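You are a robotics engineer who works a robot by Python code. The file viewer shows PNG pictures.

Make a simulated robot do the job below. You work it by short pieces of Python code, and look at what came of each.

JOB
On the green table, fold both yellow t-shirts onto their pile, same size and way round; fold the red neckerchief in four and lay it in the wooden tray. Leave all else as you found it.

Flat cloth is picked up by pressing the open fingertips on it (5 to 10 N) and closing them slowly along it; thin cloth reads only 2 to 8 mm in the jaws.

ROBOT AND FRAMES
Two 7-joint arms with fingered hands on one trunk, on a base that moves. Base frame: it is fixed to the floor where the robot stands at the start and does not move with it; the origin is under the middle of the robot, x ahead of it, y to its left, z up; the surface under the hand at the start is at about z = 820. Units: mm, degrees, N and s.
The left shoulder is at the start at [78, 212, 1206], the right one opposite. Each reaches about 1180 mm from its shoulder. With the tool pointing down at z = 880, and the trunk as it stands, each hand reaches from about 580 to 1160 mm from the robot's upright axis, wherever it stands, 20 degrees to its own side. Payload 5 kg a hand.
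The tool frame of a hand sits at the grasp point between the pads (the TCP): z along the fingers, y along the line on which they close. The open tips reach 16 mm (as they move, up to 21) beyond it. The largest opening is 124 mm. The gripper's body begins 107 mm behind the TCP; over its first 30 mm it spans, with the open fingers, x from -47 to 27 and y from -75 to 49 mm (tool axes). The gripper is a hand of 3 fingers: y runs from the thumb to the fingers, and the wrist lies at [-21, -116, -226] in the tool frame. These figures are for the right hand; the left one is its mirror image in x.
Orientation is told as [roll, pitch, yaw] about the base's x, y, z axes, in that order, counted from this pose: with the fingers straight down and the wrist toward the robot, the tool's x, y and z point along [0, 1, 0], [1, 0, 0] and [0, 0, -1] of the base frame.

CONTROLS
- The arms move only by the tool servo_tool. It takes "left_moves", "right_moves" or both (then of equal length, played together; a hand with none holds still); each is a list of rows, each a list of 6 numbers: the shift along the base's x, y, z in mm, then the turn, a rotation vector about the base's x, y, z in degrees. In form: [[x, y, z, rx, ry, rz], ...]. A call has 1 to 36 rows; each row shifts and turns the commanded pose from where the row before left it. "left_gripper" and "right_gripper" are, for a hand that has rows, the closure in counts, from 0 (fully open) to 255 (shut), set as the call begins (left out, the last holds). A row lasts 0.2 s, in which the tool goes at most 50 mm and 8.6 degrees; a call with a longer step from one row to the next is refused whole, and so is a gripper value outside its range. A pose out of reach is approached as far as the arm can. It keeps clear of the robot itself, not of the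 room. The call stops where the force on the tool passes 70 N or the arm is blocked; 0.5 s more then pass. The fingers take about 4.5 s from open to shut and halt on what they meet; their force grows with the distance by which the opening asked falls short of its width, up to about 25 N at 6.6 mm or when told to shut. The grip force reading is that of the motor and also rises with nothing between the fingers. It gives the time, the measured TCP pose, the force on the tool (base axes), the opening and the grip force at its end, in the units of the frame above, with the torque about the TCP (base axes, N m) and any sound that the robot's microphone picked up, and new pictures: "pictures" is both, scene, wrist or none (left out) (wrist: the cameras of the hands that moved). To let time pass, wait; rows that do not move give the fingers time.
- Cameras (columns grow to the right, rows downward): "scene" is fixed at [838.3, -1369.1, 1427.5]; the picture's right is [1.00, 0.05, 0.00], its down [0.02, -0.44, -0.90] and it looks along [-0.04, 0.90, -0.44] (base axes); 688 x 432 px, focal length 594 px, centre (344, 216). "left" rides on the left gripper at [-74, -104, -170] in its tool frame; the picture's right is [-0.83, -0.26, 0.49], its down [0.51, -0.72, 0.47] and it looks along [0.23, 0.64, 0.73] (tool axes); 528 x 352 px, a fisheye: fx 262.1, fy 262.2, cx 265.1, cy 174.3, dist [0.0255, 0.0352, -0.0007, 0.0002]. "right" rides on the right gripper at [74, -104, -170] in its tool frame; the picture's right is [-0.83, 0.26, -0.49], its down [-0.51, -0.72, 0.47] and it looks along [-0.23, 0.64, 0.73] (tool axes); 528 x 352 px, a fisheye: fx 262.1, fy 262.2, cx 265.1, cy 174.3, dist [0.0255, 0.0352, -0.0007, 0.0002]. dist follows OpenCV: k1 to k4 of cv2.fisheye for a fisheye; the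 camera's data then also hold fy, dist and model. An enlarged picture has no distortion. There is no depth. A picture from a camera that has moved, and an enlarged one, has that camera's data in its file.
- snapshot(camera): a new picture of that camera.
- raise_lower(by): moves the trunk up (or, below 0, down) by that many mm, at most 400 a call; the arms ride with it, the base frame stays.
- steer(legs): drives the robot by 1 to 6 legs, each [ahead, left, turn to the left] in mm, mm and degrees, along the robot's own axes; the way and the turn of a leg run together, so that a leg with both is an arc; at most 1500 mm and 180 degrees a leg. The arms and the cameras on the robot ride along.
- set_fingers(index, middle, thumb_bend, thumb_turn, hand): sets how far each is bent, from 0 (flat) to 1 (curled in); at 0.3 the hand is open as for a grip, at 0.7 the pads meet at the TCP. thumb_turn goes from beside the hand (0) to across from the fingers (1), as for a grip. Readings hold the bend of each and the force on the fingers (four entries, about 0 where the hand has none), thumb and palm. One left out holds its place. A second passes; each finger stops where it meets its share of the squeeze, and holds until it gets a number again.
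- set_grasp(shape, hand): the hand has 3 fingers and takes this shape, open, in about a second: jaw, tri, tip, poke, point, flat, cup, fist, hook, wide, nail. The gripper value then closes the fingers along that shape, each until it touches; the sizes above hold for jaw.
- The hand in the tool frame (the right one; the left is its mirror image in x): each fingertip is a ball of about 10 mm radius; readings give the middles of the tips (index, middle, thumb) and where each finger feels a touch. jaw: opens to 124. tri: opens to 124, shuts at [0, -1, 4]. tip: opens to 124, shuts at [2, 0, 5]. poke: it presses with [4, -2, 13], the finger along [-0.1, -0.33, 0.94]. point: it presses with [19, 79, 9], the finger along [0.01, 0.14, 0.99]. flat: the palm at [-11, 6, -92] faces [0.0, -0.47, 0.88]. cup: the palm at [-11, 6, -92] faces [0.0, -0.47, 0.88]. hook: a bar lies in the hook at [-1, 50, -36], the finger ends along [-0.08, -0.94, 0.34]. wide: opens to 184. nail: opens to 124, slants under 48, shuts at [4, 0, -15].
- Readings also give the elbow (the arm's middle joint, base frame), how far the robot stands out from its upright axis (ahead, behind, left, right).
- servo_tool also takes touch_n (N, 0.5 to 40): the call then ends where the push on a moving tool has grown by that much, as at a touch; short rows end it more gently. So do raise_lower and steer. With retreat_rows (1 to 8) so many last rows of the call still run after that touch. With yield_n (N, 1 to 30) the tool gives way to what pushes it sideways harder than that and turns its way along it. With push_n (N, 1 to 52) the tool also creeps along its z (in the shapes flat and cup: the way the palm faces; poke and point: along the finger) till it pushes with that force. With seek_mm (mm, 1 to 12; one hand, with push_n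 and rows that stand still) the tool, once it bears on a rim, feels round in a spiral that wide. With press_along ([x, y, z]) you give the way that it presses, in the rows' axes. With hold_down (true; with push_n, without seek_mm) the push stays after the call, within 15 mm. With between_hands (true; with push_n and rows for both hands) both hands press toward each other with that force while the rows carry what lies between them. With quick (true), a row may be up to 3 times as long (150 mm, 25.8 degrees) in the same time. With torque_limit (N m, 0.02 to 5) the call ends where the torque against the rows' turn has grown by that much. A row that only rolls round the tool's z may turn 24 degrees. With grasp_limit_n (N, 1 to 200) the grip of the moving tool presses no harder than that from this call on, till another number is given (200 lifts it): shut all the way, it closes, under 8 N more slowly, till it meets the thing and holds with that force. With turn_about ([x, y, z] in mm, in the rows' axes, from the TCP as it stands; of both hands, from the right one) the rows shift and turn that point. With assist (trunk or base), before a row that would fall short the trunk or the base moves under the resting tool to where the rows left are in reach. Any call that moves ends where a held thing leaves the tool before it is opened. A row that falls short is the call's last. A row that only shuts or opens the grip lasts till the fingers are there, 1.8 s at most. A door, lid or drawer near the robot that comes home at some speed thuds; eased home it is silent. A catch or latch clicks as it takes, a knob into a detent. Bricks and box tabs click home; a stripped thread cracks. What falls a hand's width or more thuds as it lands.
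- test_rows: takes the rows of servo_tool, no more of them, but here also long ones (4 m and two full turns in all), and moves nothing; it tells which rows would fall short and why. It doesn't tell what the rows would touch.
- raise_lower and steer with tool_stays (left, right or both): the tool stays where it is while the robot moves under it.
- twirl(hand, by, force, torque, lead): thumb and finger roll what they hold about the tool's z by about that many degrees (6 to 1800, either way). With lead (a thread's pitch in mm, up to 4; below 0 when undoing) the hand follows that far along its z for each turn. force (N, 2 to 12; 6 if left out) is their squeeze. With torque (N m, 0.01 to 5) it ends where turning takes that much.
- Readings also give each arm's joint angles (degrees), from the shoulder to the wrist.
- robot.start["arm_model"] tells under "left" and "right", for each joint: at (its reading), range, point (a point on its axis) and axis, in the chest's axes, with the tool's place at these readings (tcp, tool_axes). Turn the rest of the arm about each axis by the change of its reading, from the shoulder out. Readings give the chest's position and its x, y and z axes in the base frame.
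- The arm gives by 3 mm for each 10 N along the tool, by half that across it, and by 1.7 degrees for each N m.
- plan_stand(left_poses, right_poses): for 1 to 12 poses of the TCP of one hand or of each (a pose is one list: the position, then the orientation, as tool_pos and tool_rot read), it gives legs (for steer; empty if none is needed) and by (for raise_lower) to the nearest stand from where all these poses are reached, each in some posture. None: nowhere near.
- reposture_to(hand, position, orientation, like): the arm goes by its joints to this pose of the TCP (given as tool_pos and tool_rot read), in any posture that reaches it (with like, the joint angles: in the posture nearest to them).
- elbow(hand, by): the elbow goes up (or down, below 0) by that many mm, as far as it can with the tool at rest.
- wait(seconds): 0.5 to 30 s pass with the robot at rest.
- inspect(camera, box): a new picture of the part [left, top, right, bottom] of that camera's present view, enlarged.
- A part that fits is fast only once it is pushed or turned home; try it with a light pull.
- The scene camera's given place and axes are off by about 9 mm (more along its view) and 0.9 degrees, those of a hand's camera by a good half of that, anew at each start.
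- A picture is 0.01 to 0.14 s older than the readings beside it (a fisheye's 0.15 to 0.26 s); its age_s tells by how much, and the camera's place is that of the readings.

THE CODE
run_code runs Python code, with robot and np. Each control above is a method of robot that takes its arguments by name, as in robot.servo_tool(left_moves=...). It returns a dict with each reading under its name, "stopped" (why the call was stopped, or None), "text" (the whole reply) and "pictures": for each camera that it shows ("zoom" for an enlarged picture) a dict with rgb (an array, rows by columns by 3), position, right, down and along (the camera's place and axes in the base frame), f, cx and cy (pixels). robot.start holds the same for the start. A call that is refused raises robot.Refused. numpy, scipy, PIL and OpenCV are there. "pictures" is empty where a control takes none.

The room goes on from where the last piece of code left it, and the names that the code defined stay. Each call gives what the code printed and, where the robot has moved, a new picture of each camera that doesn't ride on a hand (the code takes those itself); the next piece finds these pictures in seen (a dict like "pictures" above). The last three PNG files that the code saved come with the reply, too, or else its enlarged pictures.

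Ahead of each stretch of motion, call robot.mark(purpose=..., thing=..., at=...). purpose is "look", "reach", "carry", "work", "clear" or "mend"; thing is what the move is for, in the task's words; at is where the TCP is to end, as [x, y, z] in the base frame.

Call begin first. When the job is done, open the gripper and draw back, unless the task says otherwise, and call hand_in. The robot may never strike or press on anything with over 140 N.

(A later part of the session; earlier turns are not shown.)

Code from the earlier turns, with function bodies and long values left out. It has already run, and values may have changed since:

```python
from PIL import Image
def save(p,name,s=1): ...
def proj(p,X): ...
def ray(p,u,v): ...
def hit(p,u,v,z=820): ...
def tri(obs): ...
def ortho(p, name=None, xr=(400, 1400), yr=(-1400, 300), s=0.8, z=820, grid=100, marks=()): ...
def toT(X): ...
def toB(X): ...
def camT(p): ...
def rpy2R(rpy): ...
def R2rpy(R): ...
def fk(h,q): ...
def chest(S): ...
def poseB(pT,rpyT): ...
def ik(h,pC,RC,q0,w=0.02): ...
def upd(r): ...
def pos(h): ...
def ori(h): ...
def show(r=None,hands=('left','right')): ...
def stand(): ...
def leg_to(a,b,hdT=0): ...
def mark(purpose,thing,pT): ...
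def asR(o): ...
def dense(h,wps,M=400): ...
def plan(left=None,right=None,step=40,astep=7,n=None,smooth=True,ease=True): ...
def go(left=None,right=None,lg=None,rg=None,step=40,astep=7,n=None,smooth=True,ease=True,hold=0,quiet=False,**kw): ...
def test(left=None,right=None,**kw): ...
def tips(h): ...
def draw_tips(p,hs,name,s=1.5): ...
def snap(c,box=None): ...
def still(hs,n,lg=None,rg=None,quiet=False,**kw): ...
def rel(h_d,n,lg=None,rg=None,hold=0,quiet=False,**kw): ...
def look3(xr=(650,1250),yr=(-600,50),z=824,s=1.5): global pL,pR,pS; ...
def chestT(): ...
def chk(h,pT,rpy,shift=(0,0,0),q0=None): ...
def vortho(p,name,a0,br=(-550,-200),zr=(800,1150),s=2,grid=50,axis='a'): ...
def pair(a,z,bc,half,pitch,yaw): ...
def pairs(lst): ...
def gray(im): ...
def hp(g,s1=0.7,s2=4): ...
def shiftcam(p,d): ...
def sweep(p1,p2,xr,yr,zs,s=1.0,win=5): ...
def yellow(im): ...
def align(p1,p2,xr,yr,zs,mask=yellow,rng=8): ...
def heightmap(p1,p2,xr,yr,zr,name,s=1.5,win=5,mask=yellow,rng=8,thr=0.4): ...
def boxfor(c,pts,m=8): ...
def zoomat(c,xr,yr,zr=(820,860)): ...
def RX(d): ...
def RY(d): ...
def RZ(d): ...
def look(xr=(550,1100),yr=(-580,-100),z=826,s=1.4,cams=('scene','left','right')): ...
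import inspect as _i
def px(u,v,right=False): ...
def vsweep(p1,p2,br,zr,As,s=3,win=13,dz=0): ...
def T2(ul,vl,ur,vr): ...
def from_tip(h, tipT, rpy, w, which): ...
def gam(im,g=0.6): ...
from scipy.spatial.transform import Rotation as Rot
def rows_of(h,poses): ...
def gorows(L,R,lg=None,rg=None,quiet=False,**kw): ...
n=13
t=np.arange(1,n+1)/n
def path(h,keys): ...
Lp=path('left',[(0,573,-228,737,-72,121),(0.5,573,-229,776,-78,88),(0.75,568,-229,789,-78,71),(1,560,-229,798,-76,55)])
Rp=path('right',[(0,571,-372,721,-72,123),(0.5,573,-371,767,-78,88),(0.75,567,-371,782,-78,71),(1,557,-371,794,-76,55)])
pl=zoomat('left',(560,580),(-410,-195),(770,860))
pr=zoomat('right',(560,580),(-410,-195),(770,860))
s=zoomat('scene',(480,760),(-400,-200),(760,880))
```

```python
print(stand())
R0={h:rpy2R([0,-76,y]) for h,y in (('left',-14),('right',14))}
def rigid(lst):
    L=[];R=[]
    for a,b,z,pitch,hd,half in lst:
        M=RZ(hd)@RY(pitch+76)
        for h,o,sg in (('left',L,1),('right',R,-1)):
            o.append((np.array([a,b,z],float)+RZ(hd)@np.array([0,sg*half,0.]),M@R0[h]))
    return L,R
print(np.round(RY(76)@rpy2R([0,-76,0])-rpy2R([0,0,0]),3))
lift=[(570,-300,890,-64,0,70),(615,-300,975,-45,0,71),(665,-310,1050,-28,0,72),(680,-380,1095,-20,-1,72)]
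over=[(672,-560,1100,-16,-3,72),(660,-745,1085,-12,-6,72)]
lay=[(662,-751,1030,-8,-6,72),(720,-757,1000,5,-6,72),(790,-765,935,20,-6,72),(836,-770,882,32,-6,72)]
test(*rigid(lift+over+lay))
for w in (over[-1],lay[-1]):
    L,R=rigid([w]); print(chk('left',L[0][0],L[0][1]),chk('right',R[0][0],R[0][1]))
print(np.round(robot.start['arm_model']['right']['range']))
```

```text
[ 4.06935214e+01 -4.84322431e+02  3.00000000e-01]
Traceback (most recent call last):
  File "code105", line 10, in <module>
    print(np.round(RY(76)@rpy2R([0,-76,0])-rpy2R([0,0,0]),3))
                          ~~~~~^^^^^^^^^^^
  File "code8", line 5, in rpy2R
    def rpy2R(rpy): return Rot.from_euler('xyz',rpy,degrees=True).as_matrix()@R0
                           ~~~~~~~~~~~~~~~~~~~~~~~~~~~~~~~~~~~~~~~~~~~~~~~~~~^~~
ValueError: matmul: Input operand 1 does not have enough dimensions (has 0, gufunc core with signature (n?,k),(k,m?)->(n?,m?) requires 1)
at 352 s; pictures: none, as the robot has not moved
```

```python
R0=np.array([[0,1,0],[1,0,0],[0,0,-1.]]).T
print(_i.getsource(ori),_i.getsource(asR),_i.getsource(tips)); show()
RG={h:rpy2R([0,-76,y]) for h,y in (('left',-14),('right',14))}
def rigid(lst):
    L=[];R=[]
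    for a,b,z,pitch,hd,half in lst:
        M=RZ(hd)@RY(pitch+76)
        for h,o,sg in (('left',L,1),('right',R,-1)):
            o.append((np.array([a,b,z],float)+RZ(hd)@np.array([0,sg*half,0.]),M@RG[h]))
    return L,R
print(np.round(RY(76)@rpy2R([0,-76,0])-rpy2R([0,0,0]),3), np.round(asR(ori('left'))-RG['left'],2))
lift=[(570,-300,890,-64,0,70),(615,-300,975,-45,0,71),(665,-310,1050,-28,0,72),(680,-380,1095,-20,-1,72)]
over=[(672,-560,1100,-16,-3,72),(660,-745,1085,-12,-6,72)]
lay=[(662,-751,1030,-8,-6,72),(720,-757,1000,5,-6,72),(790,-765,935,20,-6,72),(836,-770,882,32,-6,72)]
test(*rigid(lift+over+lay))
for w in (over[-1],lay[-1]):
    L,R=rigid([w]); print(chk('left',L[0][0],L[0][1]),chk('right',R[0][0],R[0][1]))
print(np.round(robot.start['arm_model']['right']['range']))
```

```text
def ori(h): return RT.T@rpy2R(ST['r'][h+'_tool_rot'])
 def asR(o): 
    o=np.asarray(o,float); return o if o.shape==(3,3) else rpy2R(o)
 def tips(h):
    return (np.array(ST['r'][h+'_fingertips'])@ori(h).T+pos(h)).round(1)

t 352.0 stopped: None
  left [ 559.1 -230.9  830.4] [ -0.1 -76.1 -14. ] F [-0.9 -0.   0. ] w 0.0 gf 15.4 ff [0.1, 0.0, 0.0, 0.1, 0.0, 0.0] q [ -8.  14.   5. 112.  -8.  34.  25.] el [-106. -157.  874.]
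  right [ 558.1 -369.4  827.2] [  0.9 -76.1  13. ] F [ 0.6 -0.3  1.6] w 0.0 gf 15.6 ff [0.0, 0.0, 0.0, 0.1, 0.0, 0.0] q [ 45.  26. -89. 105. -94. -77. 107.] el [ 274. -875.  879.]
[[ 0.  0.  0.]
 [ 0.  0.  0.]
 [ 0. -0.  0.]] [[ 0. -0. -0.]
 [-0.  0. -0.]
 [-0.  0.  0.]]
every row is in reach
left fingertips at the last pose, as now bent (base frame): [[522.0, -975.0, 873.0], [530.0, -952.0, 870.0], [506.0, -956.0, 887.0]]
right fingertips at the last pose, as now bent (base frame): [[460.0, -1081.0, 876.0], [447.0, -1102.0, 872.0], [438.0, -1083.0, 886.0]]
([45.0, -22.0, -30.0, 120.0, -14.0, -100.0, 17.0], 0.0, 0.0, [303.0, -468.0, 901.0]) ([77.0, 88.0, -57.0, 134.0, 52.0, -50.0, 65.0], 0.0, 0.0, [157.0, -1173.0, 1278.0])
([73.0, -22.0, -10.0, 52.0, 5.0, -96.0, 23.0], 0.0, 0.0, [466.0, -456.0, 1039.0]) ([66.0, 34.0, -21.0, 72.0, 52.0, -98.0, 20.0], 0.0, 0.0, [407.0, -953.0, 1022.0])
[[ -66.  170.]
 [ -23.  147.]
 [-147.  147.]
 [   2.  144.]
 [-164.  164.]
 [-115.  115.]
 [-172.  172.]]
at 352 s; pictures: scene
```

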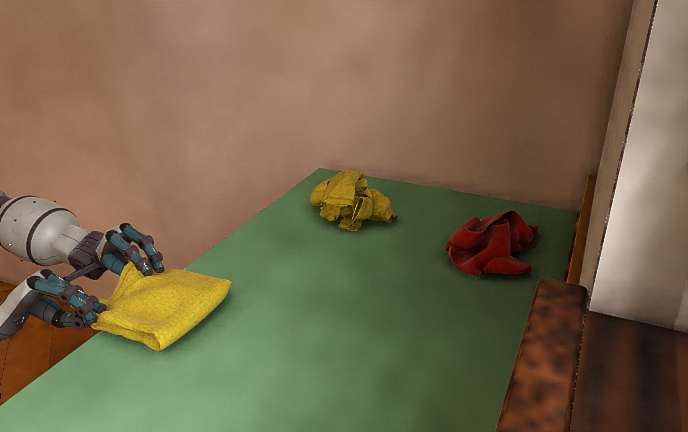

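```python
ret=[(875,-774,886,32,-6,72),(915,-779,905,28,-6,76),(900,-777,990,10,-6,90)]
test(*rigid(lift+over+lay+ret))
mark('carry','yellow t-shirt',(836,-700,882))
go(*rigid(lift),step=32)
s=zoomat('scene',(560,800),(-480,-280),(850,1130)); save(s,'a.png',1.4)
pl=snap('left'); pr=snap('right')
Image.fromarray(np.hstack([pl['rgb'],pr['rgb']])).resize((1584,528),Image.BICUBIC).save('b.png')
```

```text
every row is in reach
left fingertips at the last pose, as now bent (base frame): [[590.0, -991.0, 984.0], [599.0, -969.0, 980.0], [571.0, -971.0, 988.0]]
right fingertips at the last pose, as now bent (base frame): [[511.0, -1128.0, 985.0], [499.0, -1150.0, 980.0], [486.0, -1129.0, 987.0]]
t 355.4 stopped: None
  left [ 681.  -307.6 1094.8] [-12.2 -20.1  -4.7] F [-1.1 -0.9 -0.7] w 0.0 gf 16.3 ff [0.1, 0.0, 0.1, 0.0, 0.0, 0.0] q [ 50.  47. -20. 137.  35. -78.  48.] el [ 285.   70. 1009.]
  right [ 678.  -451.4 1094.9] [ 12.1 -20.2   2.9] F [ 0.7  0.6 -0.1] w 0.0 gf 16.2 ff [0.0, 0.0, 0.0, 0.0, 0.0, 0.0] q [ 67.  26. -47. 134.  14. -96.  61.] el [ 432. -878.  993.]
at 356 s; pictures: scene, a.png, b.png
```

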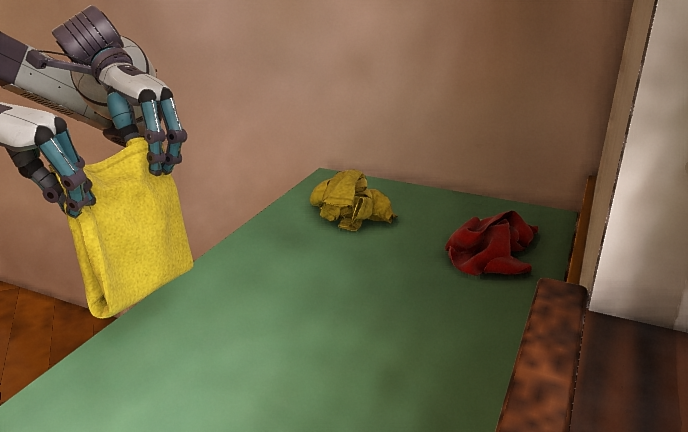

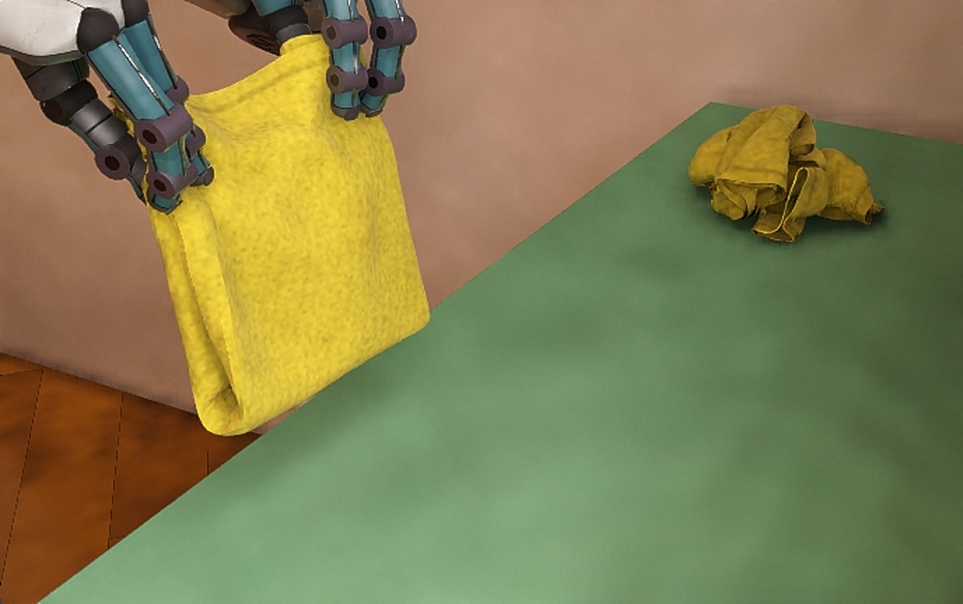

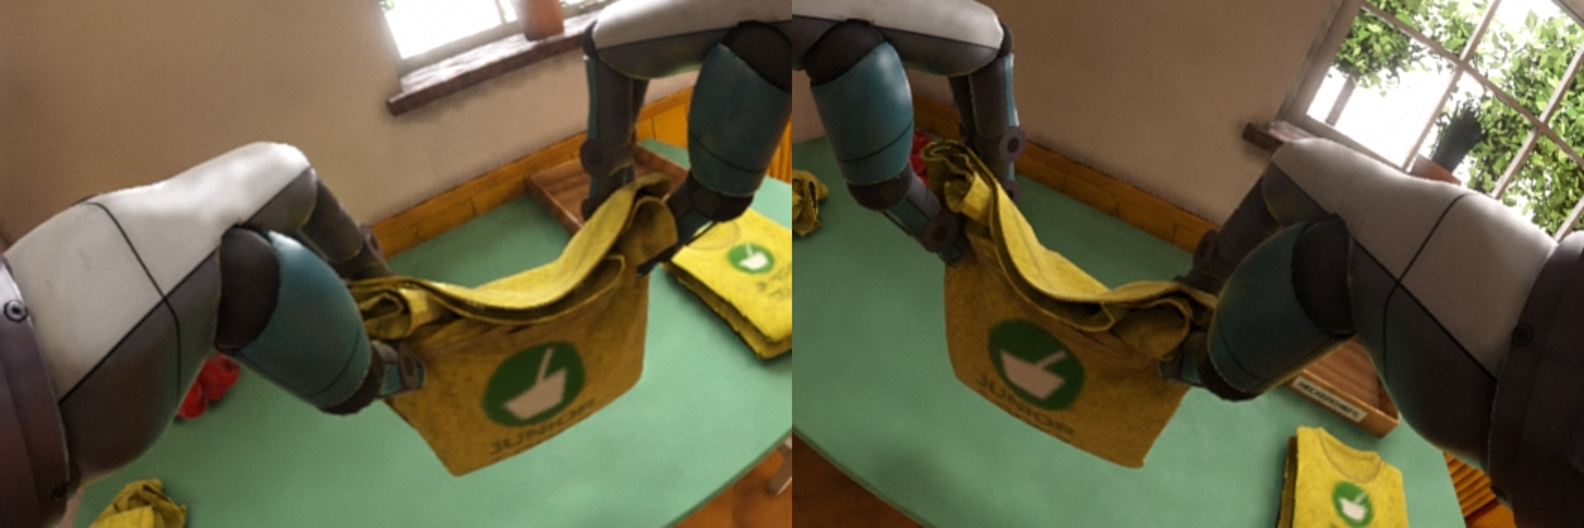

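```python
def T3(ul,vl,ur,vr): 
    X,e=tri([(pl,ul/1.5,vl/1.5),(pr,(ur-792)/1.5,vr/1.5)]); return X.round(),e
print(T3(457,476,958,378),T3(640,378,1143,467))
k=1.4
print(tri([(s,222/k,436/k),(pr,(1143-792)/1.5,467/1.5)]),tri([(s,430/k,322/k),(pl,457/1.5,476/1.5)]))
zl=zoomat('left',(630,930),(-900,-630),(820,850)); zr_=zoomat('right',(630,930),(-900,-630),(820,850))
Image.fromarray(np.hstack([ortho(zl,None,(600,1020),(-920,-600),2,847,50),ortho(zr_,None,(600,1020),(-920,-600),2,847,50)])).save('a.png')
pz=zoomat('right',(660,720),(-480,-280),(900,1100))
vortho(pz,'b.png',695,(-520,-240),(880,1160),2.5);
```

```text
(array([ 691., -297.,  919.]), [1.9, 1.9]) (array([ 685., -476.,  930.]), [3.5, 3.5])
(array([ 693.45674313, -473.5217862 ,  927.28877084]), [4.2, 4.2]) (array([ 703.164182  , -286.69179909,  906.75832416]), [10.8, 10.8])
at 356 s; pictures: a.png, b.png
```

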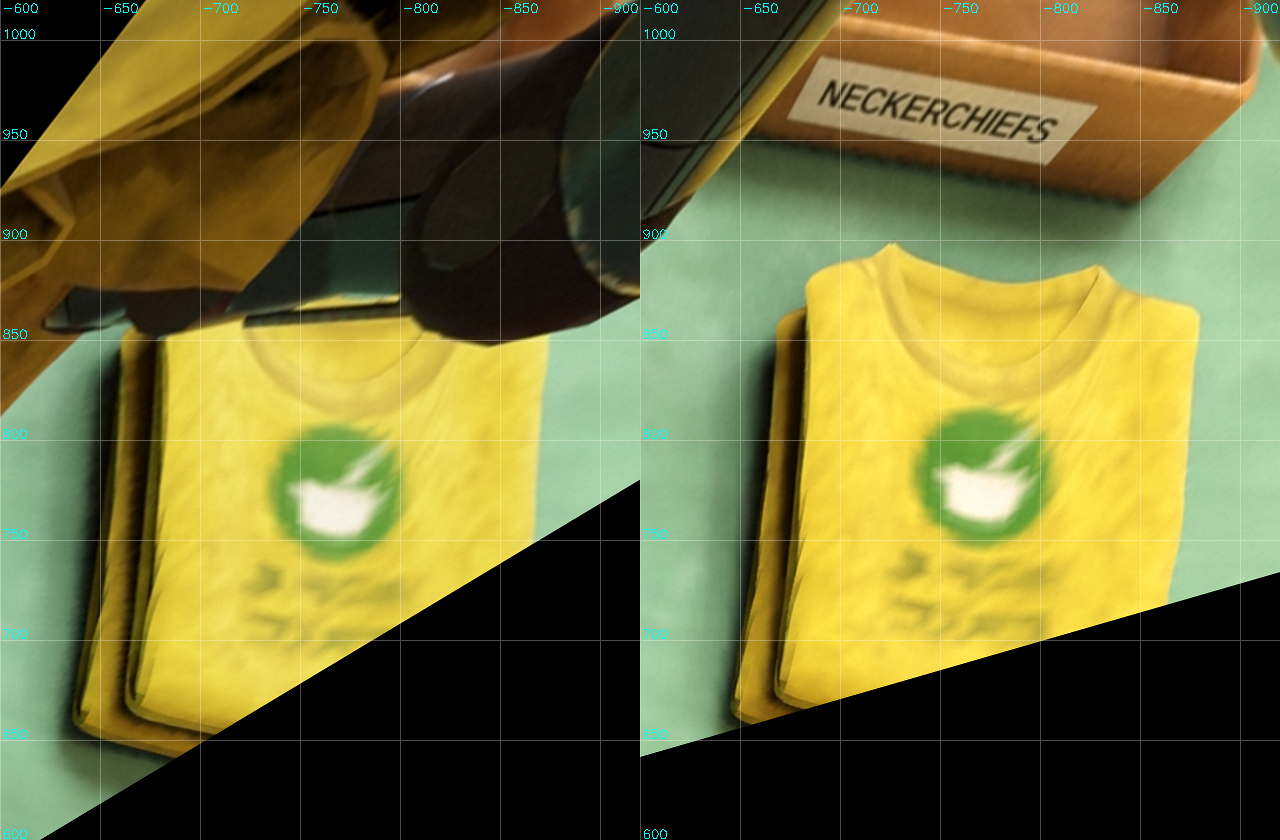

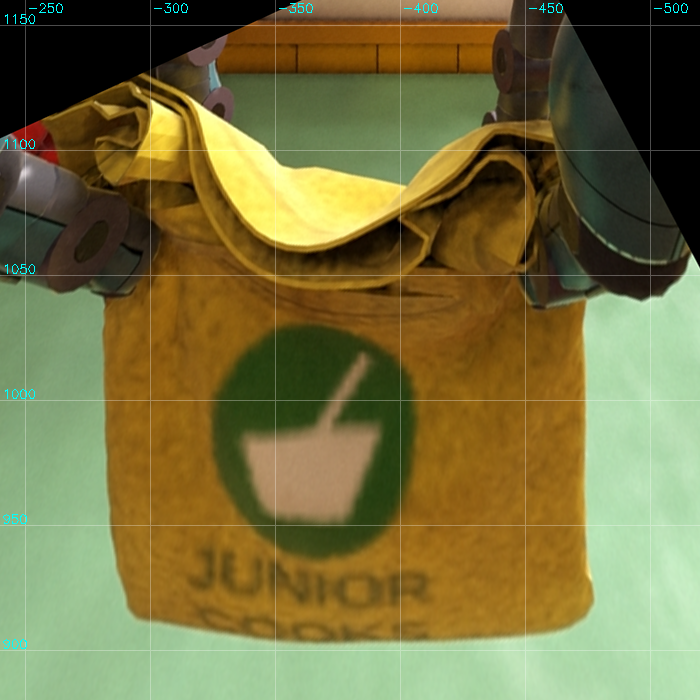

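```python
mark('carry','yellow t-shirt',(838,-702,878))
over=[(668,-570,1095,-13,-3,72),(655,-745,1070,-4,-5,72),(654,-758,1040,0,-5,72)]
go(*rigid(over),step=30)
pl=snap('left'); pr=snap('right')
Image.fromarray(np.hstack([pl['rgb'],pr['rgb']])).resize((1584,528),Image.BICUBIC).save('a.png')
zl=zoomat('left',(620,720),(-880,-640),(820,900)); zr_=zoomat('right',(620,720),(-880,-640),(820,900))
Image.fromarray(np.hstack([ortho(zl,None,(580,800),(-920,-600),2,850,50),ortho(zr_,None,(580,800),(-920,-600),2,850,50)])).save('b.png')
```

```text
t 359.4 stopped: None
  left [ 660.9 -686.4 1040. ] [-13.6  -0.5  -8.3] F [-1.1 -0.9 -0.4] w 0.0 gf 16.0 ff [0.0, 0.0, 0.0, 0.0, 0.1, 0.1] q [ 82.  13. -64. 114.  33. -96.  75.] el [ 518. -197. 1065.]
  right [ 647.9 -830.1 1039.3] [13.7 -0.5 -1.6] F [ 0.3  0.4 -0.1] w 0.0 gf 16.7 ff [0.1, 0.0, 0.1, 0.1, 0.1, 0.0] q [ 35.  69.  -6. 127.  62. -71.  46.] el [  177. -1142.  1129.]
at 360 s; pictures: scene, a.png, b.png
```

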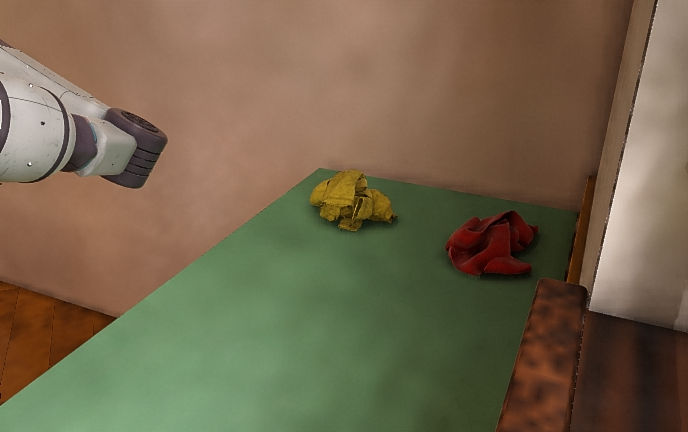

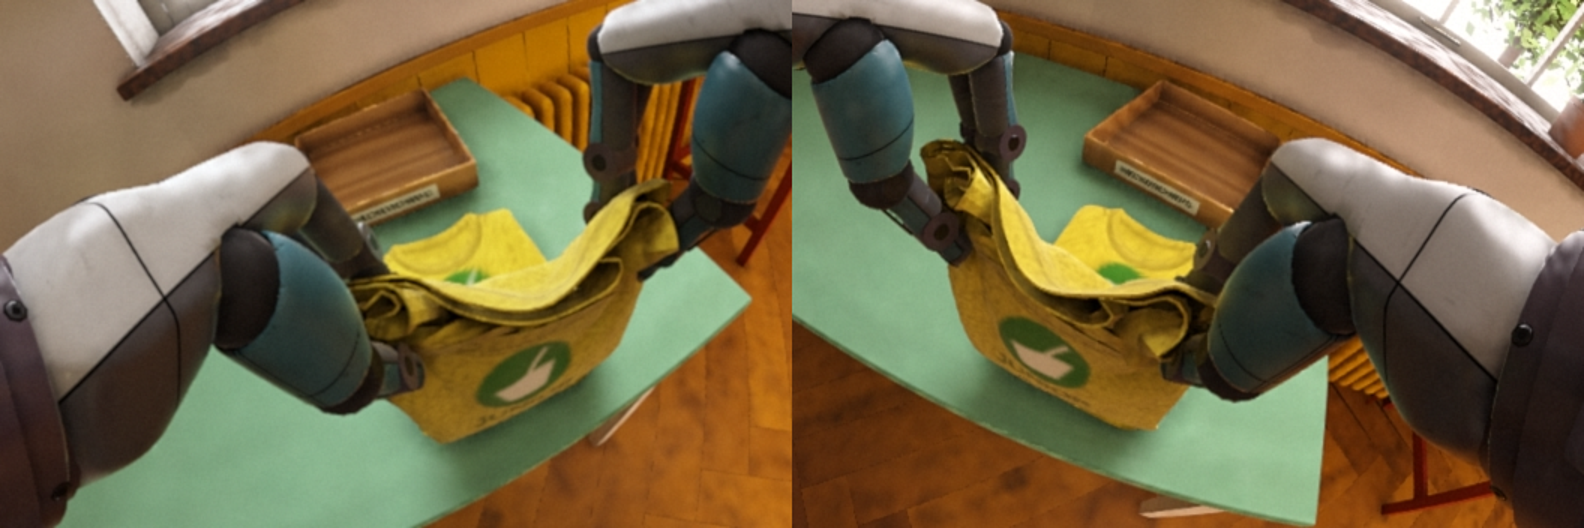

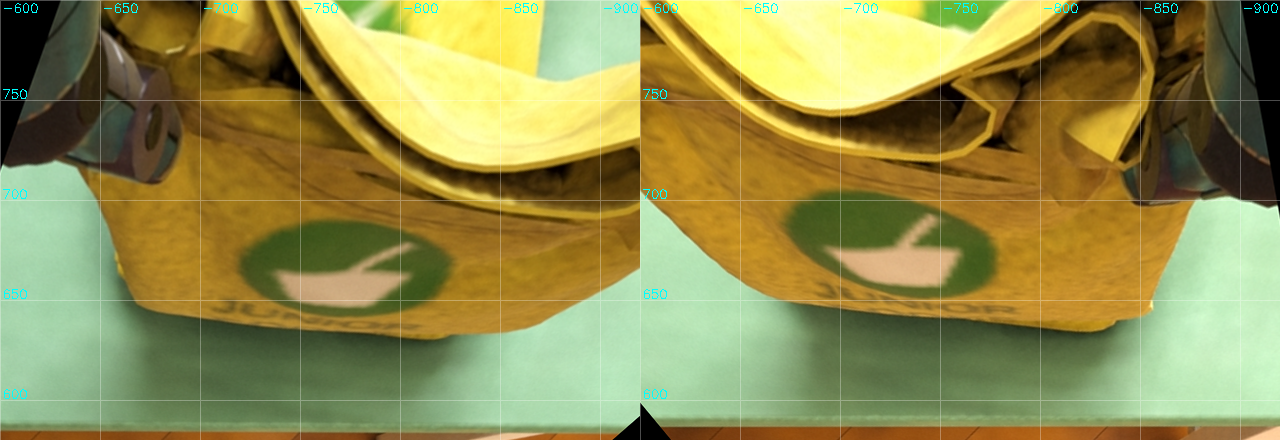

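```python
lay=[(666,-759,1022,2,-5,72),(722,-764,1004,10,-5,72),(783,-769,964,20,-5,72),(818,-772,916,28,-5,72),(831,-773,882,33,-5,72)]
go(*rigid(lay),step=22)
pl=snap('left'); pr=snap('right')
Image.fromarray(np.hstack([pl['rgb'],pr['rgb']])).resize((1584,528),Image.BICUBIC).save('a.png')
zl=zoomat('left',(620,900),(-890,-630),(820,880)); zr_=zoomat('right',(620,900),(-890,-630),(820,880))
Image.fromarray(np.hstack([ortho(zl,None,(580,950),(-920,-600),2,865,50),ortho(zr_,None,(580,950),(-920,-600),2,865,50)])).save('b.png')
```

```text
t 363.0 stopped: None
  left [ 837.  -700.9  883. ] [-15.9  32.6  -9.1] F [ 0.3 -0.8  2.4] w 0.0 gf 15.8 ff [0.0, 0.0, 0.0, 0.0, 0.0, 0.0] q [ 87.  -3. -61.  52.  58. -84.  46.] el [ 539. -326. 1102.]
  right [ 824.6 -844.   882.6] [15.7 32.5 -1. ] F [ 0.6 -0.4  0.4] w 0.0 gf 16.0 ff [0.0, 0.0, 0.0, 0.0, 0.0, 0.0] q [ 70.  40. -34.  71.  63. -93.  23.] el [ 405. -988. 1060.]
at 363 s; pictures: scene, a.png, b.png
```

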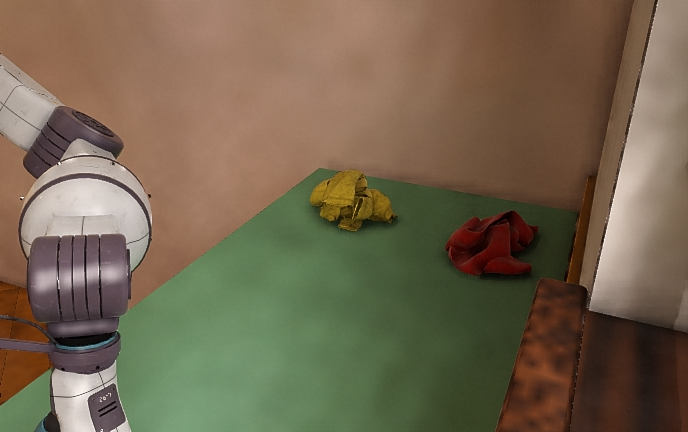

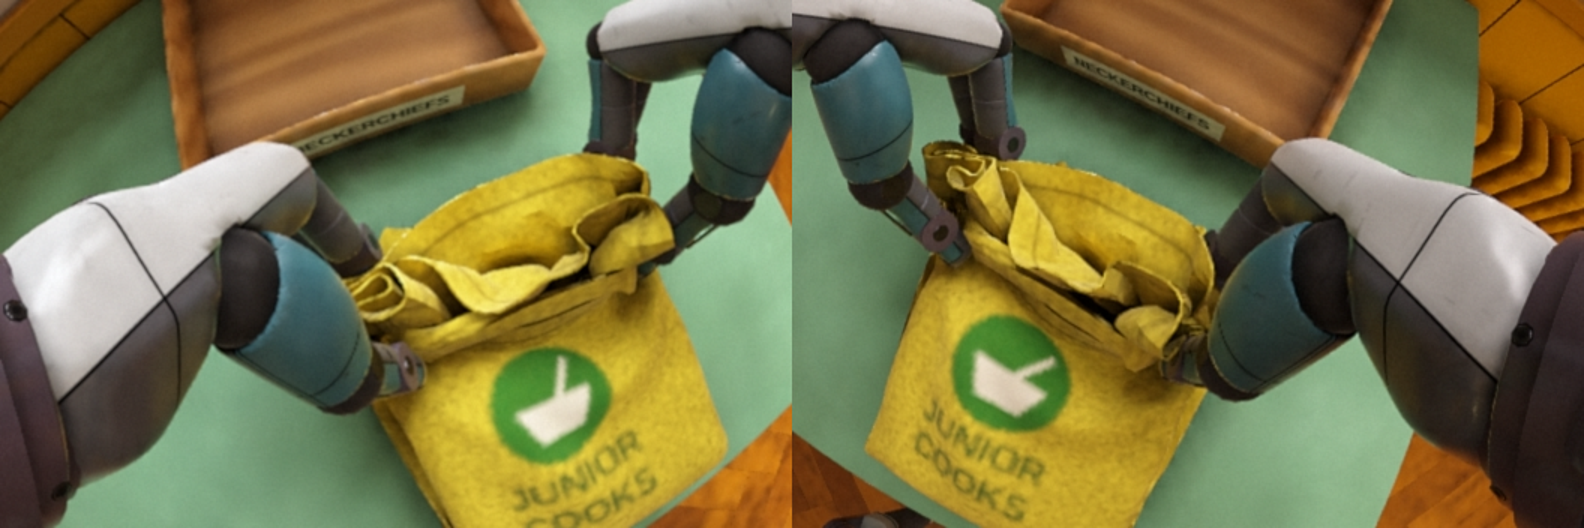

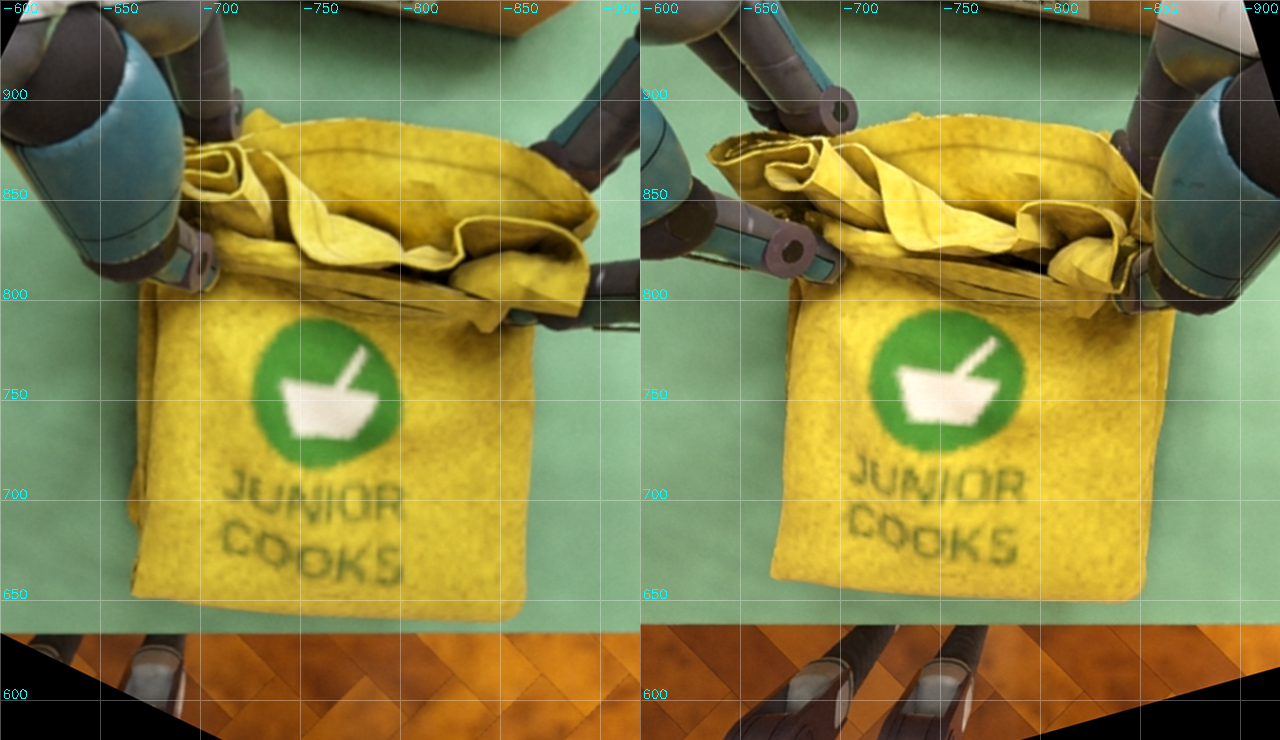

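```python
mark('clear','yellow t-shirt',(890,-690,985))
go(*rigid([(838,-773.5,885,33,-5,72)]),n=2,quiet=True)
go(*rigid([(842,-774,892,33,-5,72)]),n=6,ease=False,lg=190,rg=190,quiet=True)
go(*rigid([(880,-777,893,33,-5,72),(918,-780,898,31,-5,73)]),step=14)
go(*rigid([(922,-781,930,25,-5,78),(890,-778,985,10,-5,88)]),step=25)
pl=snap('left'); pr=snap('right')
Image.fromarray(np.hstack([pl['rgb'],pr['rgb']])).resize((1584,528),Image.BICUBIC).save('a.png')
zl=zoomat('left',(620,930),(-890,-630),(820,880)); zr_=zoomat('right',(620,930),(-890,-630),(820,880))
Image.fromarray(np.hstack([ortho(zl,None,(580,980),(-920,-600),2,870,50),ortho(zr_,None,(580,980),(-920,-600),2,870,50)])).save('b.png')
Hf,_=heightmap(zl,zr_,(620,950),(-900,-630),(815,925),'h.png',s=2)
```

```text
t 368.4 stopped: None
  left [ 917.8 -707.3  896.8] [-15.8  30.7  -9.1] F [ 0.3 -0.4  0.4] w 33.1 gf 0.0 ff [0.0, 0.0, 0.1, 0.1, 0.1, 0.1] q [101. -19. -79.   9.  84. -71.  25.] el [ 537. -458. 1212.]
  right [ 911.8 -853.2  898.3] [15.7 30.6 -1.4] F [ 0.3 -0.4 -0.4] w 32.0 gf 0.1 ff [0.0, 0.1, 0.1, 0.1, 0.1, 0.0] q [ 81.  32. -36.  51.  59. -89.  14.] el [ 476. -932. 1103.]
t 369.8 stopped: None
  left [ 897.3 -690.4  984.8] [-14.    9.2  -8. ] F [-0.1 -0.7 -0.2] w 33.3 gf 0.1 ff [0.0, 0.0, 0.0, 0.0, 0.0, 0.1] q [104.   8. -87.  68.  66. -63.  62.] el [ 575. -241. 1228.]
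  right [ 882.4 -864.9  984.3] [14.1  9.2 -1.4] F [ 0.2 -0.  -0.3] w 32.0 gf 0.0 ff [0.0, 0.1, 0.1, 0.1, 0.1, 0.1] q [ 70.  45. -29.  82.  58. -80.  22.] el [  387. -1019.  1078.]
align 0.7345863 4.0
at 370 s; pictures: scene, a.png, b.png, h.png
```

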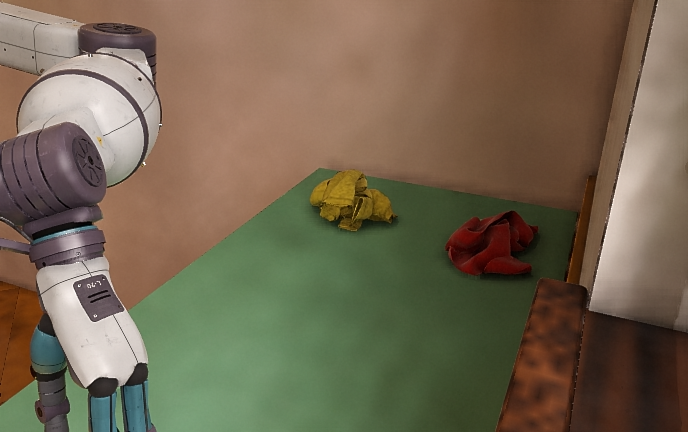

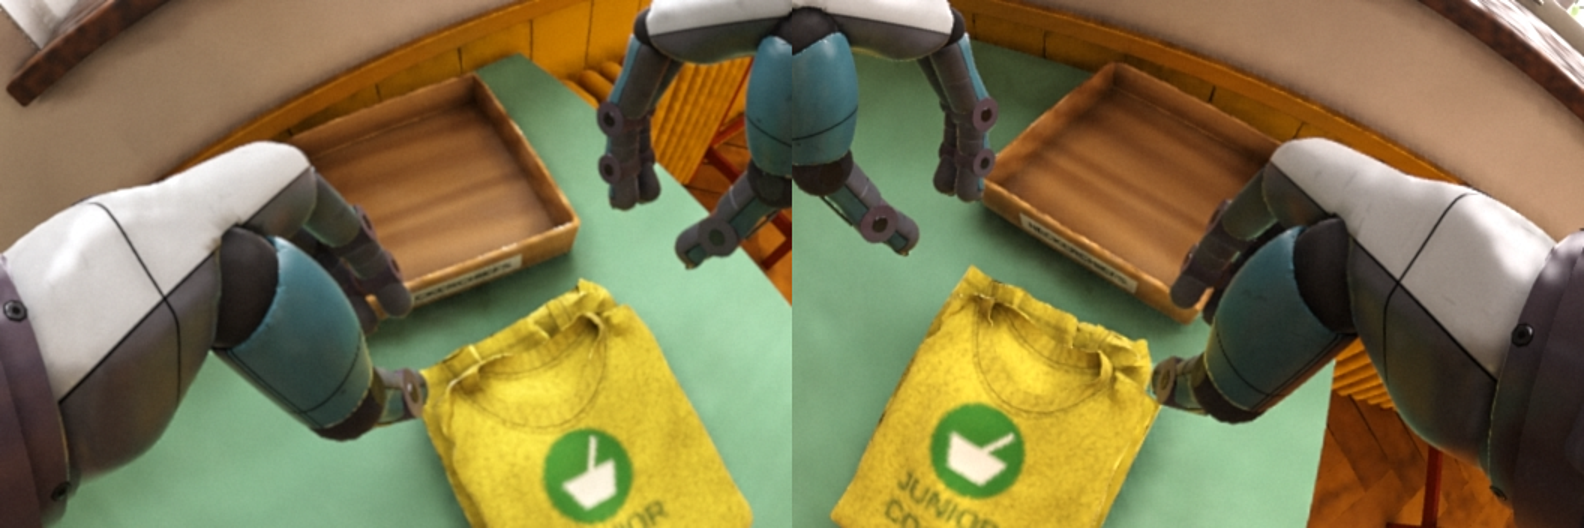

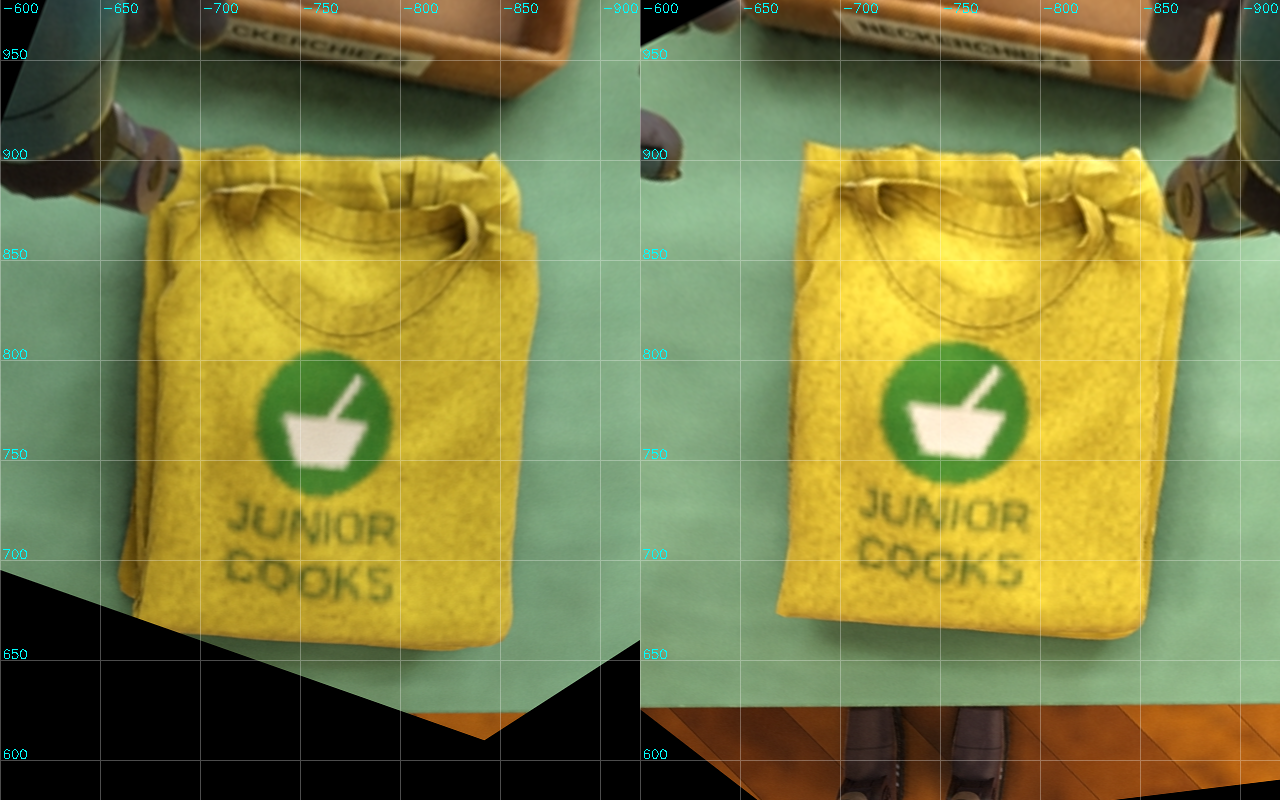

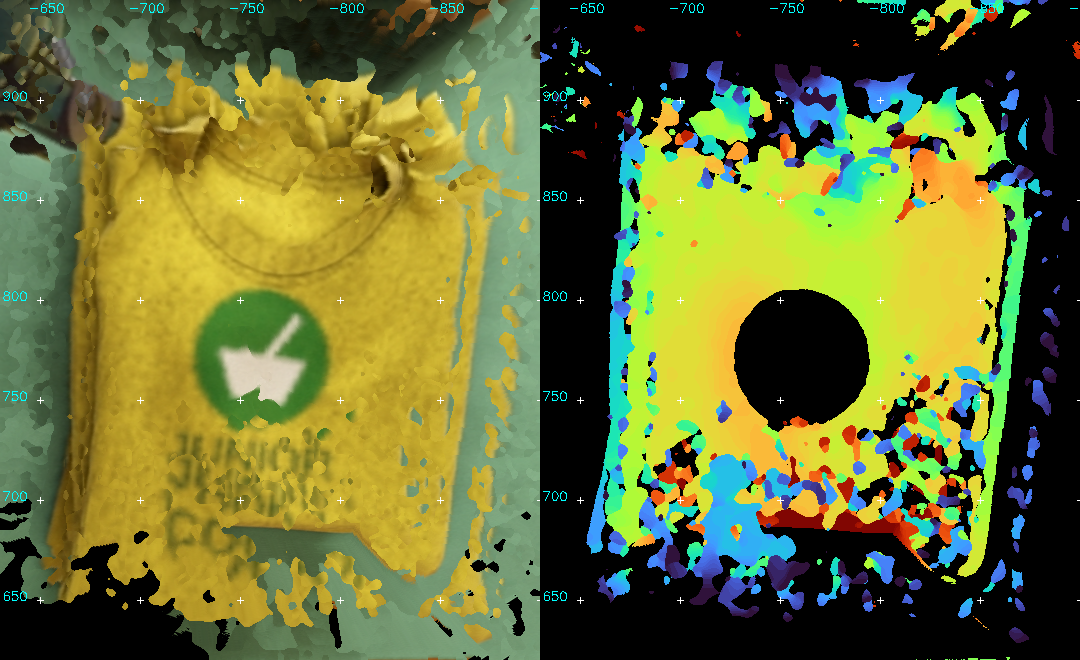

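```python
print([Hf(a,b) for a,b in ((820,-700),(820,-770),(780,-830),(770,-715),(800,-668),(800,-870))])
zl=zoomat('left',(930,1260),(-930,-600),(820,870)); zr_=zoomat('right',(930,1260),(-930,-600),(820,870))
Image.fromarray(np.hstack([ortho(zl,None,(900,1280),(-960,-580),1.8,863,50),ortho(zr_,None,(900,1280),(-960,-580),1.8,863,50)])).save('a.png')
s=zoomat('scene',(650,900),(115,350),(819,920)); save(s,'b.png',1.8)
s2=zoomat('scene',(1010,1220),(40,310),(819,900)); save(s2,'c.png',1.8)
```

```text
[(878.0, 0.82), (876.5, 0.94), (884.0, 0.7), (884.0, 0.77), (843.5, 0.64), (858.5, 0.95)]
at 370 s; pictures: a.png, b.png, c.png
```

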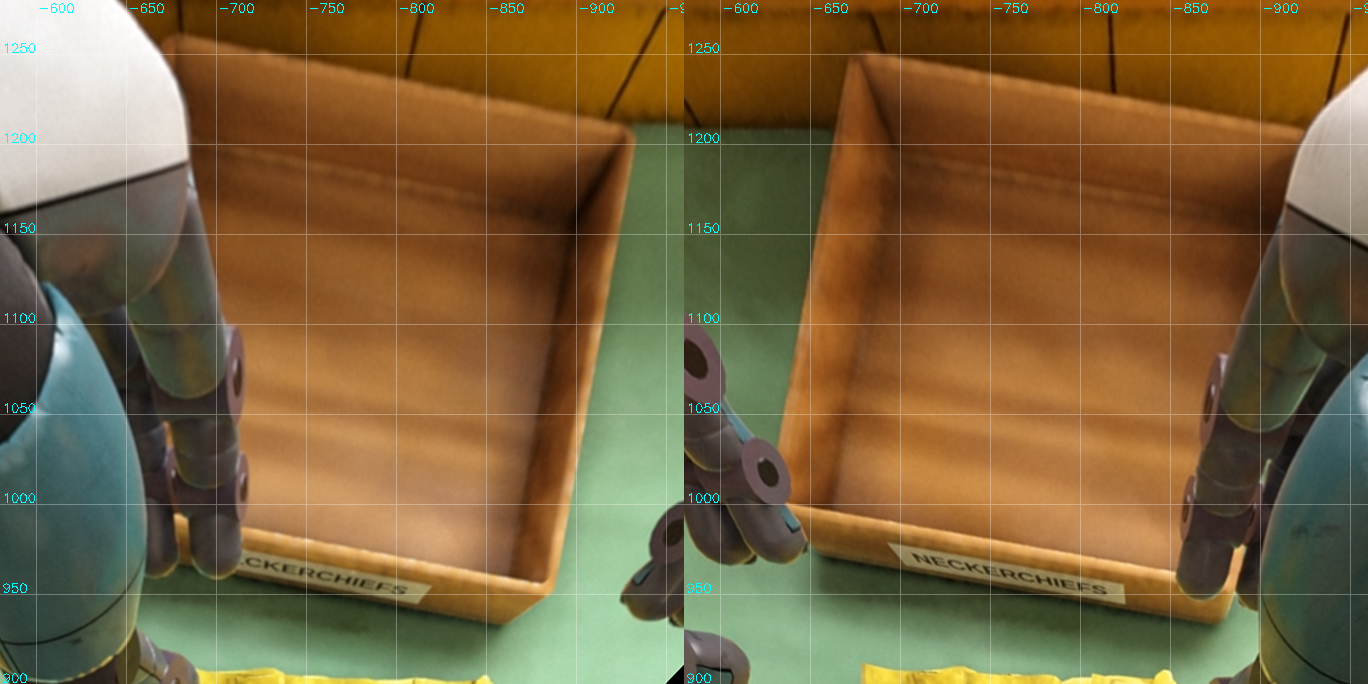

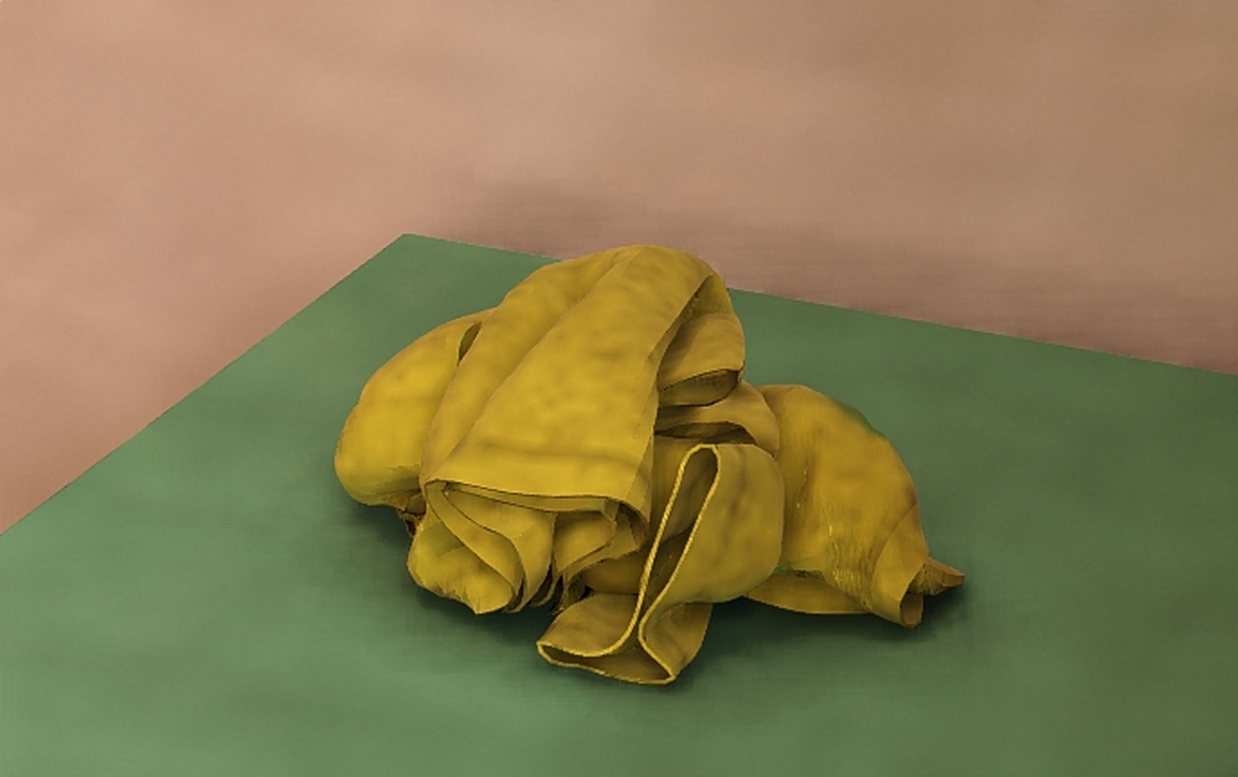

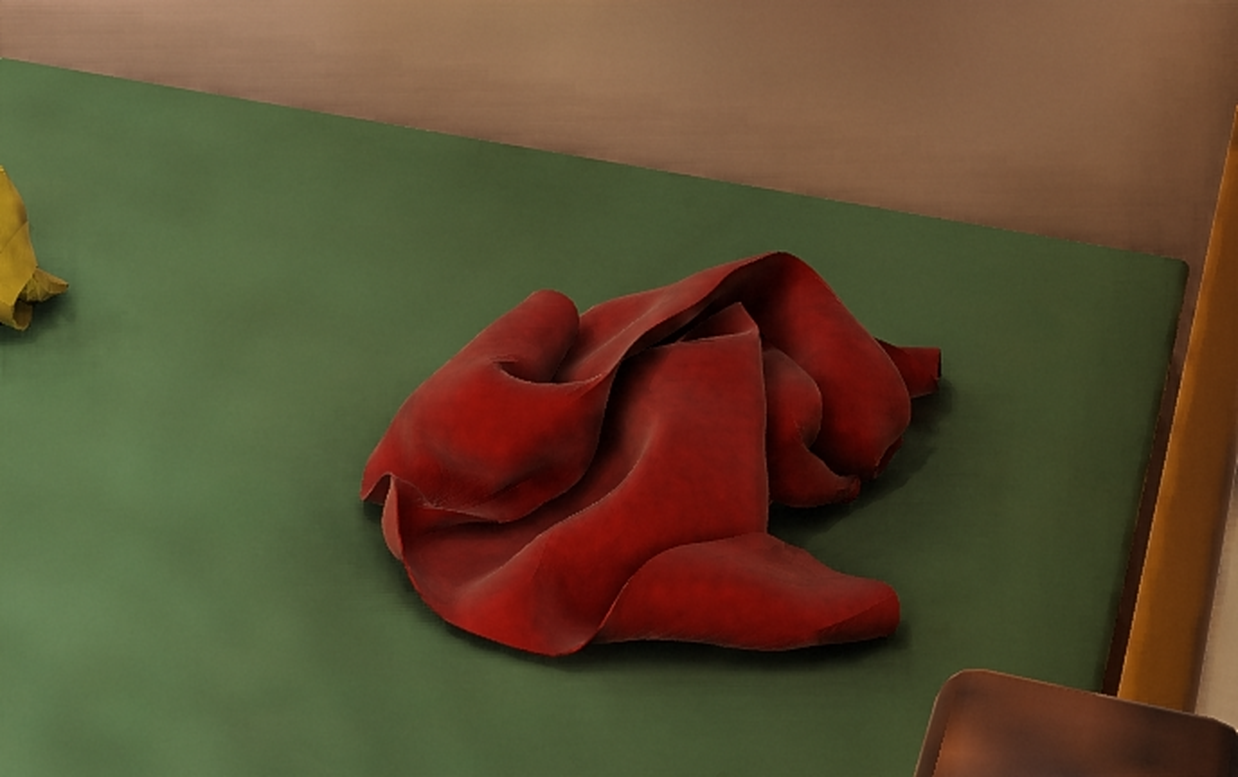

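```python
k=1.8
for uv,z in (((650,500),880),((428,485),880),((480,612),835),((710,280),910),((915,620),825),((600,660),825)): print(uv,hit(s,uv[0]/k,uv[1]/k,z).round())
Lw=[[860,-520,1020,-5,0,10],[770,-200,1020,0,-10,45],[735,40,985,0,-15,70]]
test(Lw,None); print(chk('left',Lw[-1][:3],Lw[-1][3:]))
```

```text
(650, 500) [829. 118. 880.]
(428, 485) [763.  99. 880.]
(480, 612) [776. 108. 835.]
(710, 280) [805. 220. 910.]
(915, 620) [895. 178. 825.]
(600, 660) [815. 112. 825.]
every row is in reach
left fingertips at the last pose, as now bent (base frame): [[721.0, -224.0, 987.0], [703.0, -208.0, 987.0], [680.0, -257.0, 975.0]]
([101.0, 67.0, -92.0, 109.0, 34.0, -101.0, 112.0], 0.0, 0.0, [312.0, 155.0, 1250.0])
at 370 s; pictures: scene
```

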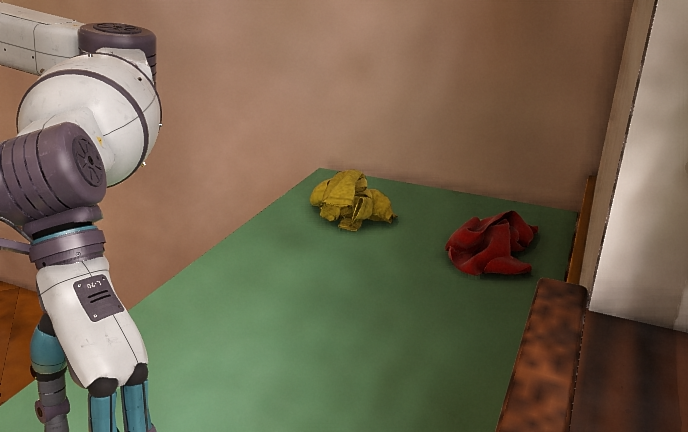

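```python
mark('reach','yellow t-shirt',(770,20,965))
go([[860,-520,1020,-5,0,10],[790,-200,1010,0,-12,48],[765,20,965,0,-22,72]],None,lg=150,step=45)
pl=zoomat('left',(700,920),(90,300),(819,920)); save(pl,'a.png',1.8)
s=zoomat('scene',(720,920),(90,300),(819,920)); save(s,'b.png',1.8)
print(pl['position'])
```

```text
t 374.1 stopped: None
  left [765.6  20.8 964.7] [  0.1 -21.5  71.7] F [-0.1  0.2  0.1] w 50.6 gf 0.1 ff [0.0, 0.0, 0.0, 0.0, 0.0, 0.0] q [ 107.   60. -102.  105.   32. -104.  119.] el [ 365.  126. 1258.]
[ 785.15760476 -153.2978208  1086.83016   ]
at 374 s; pictures: scene, a.png, b.png
```

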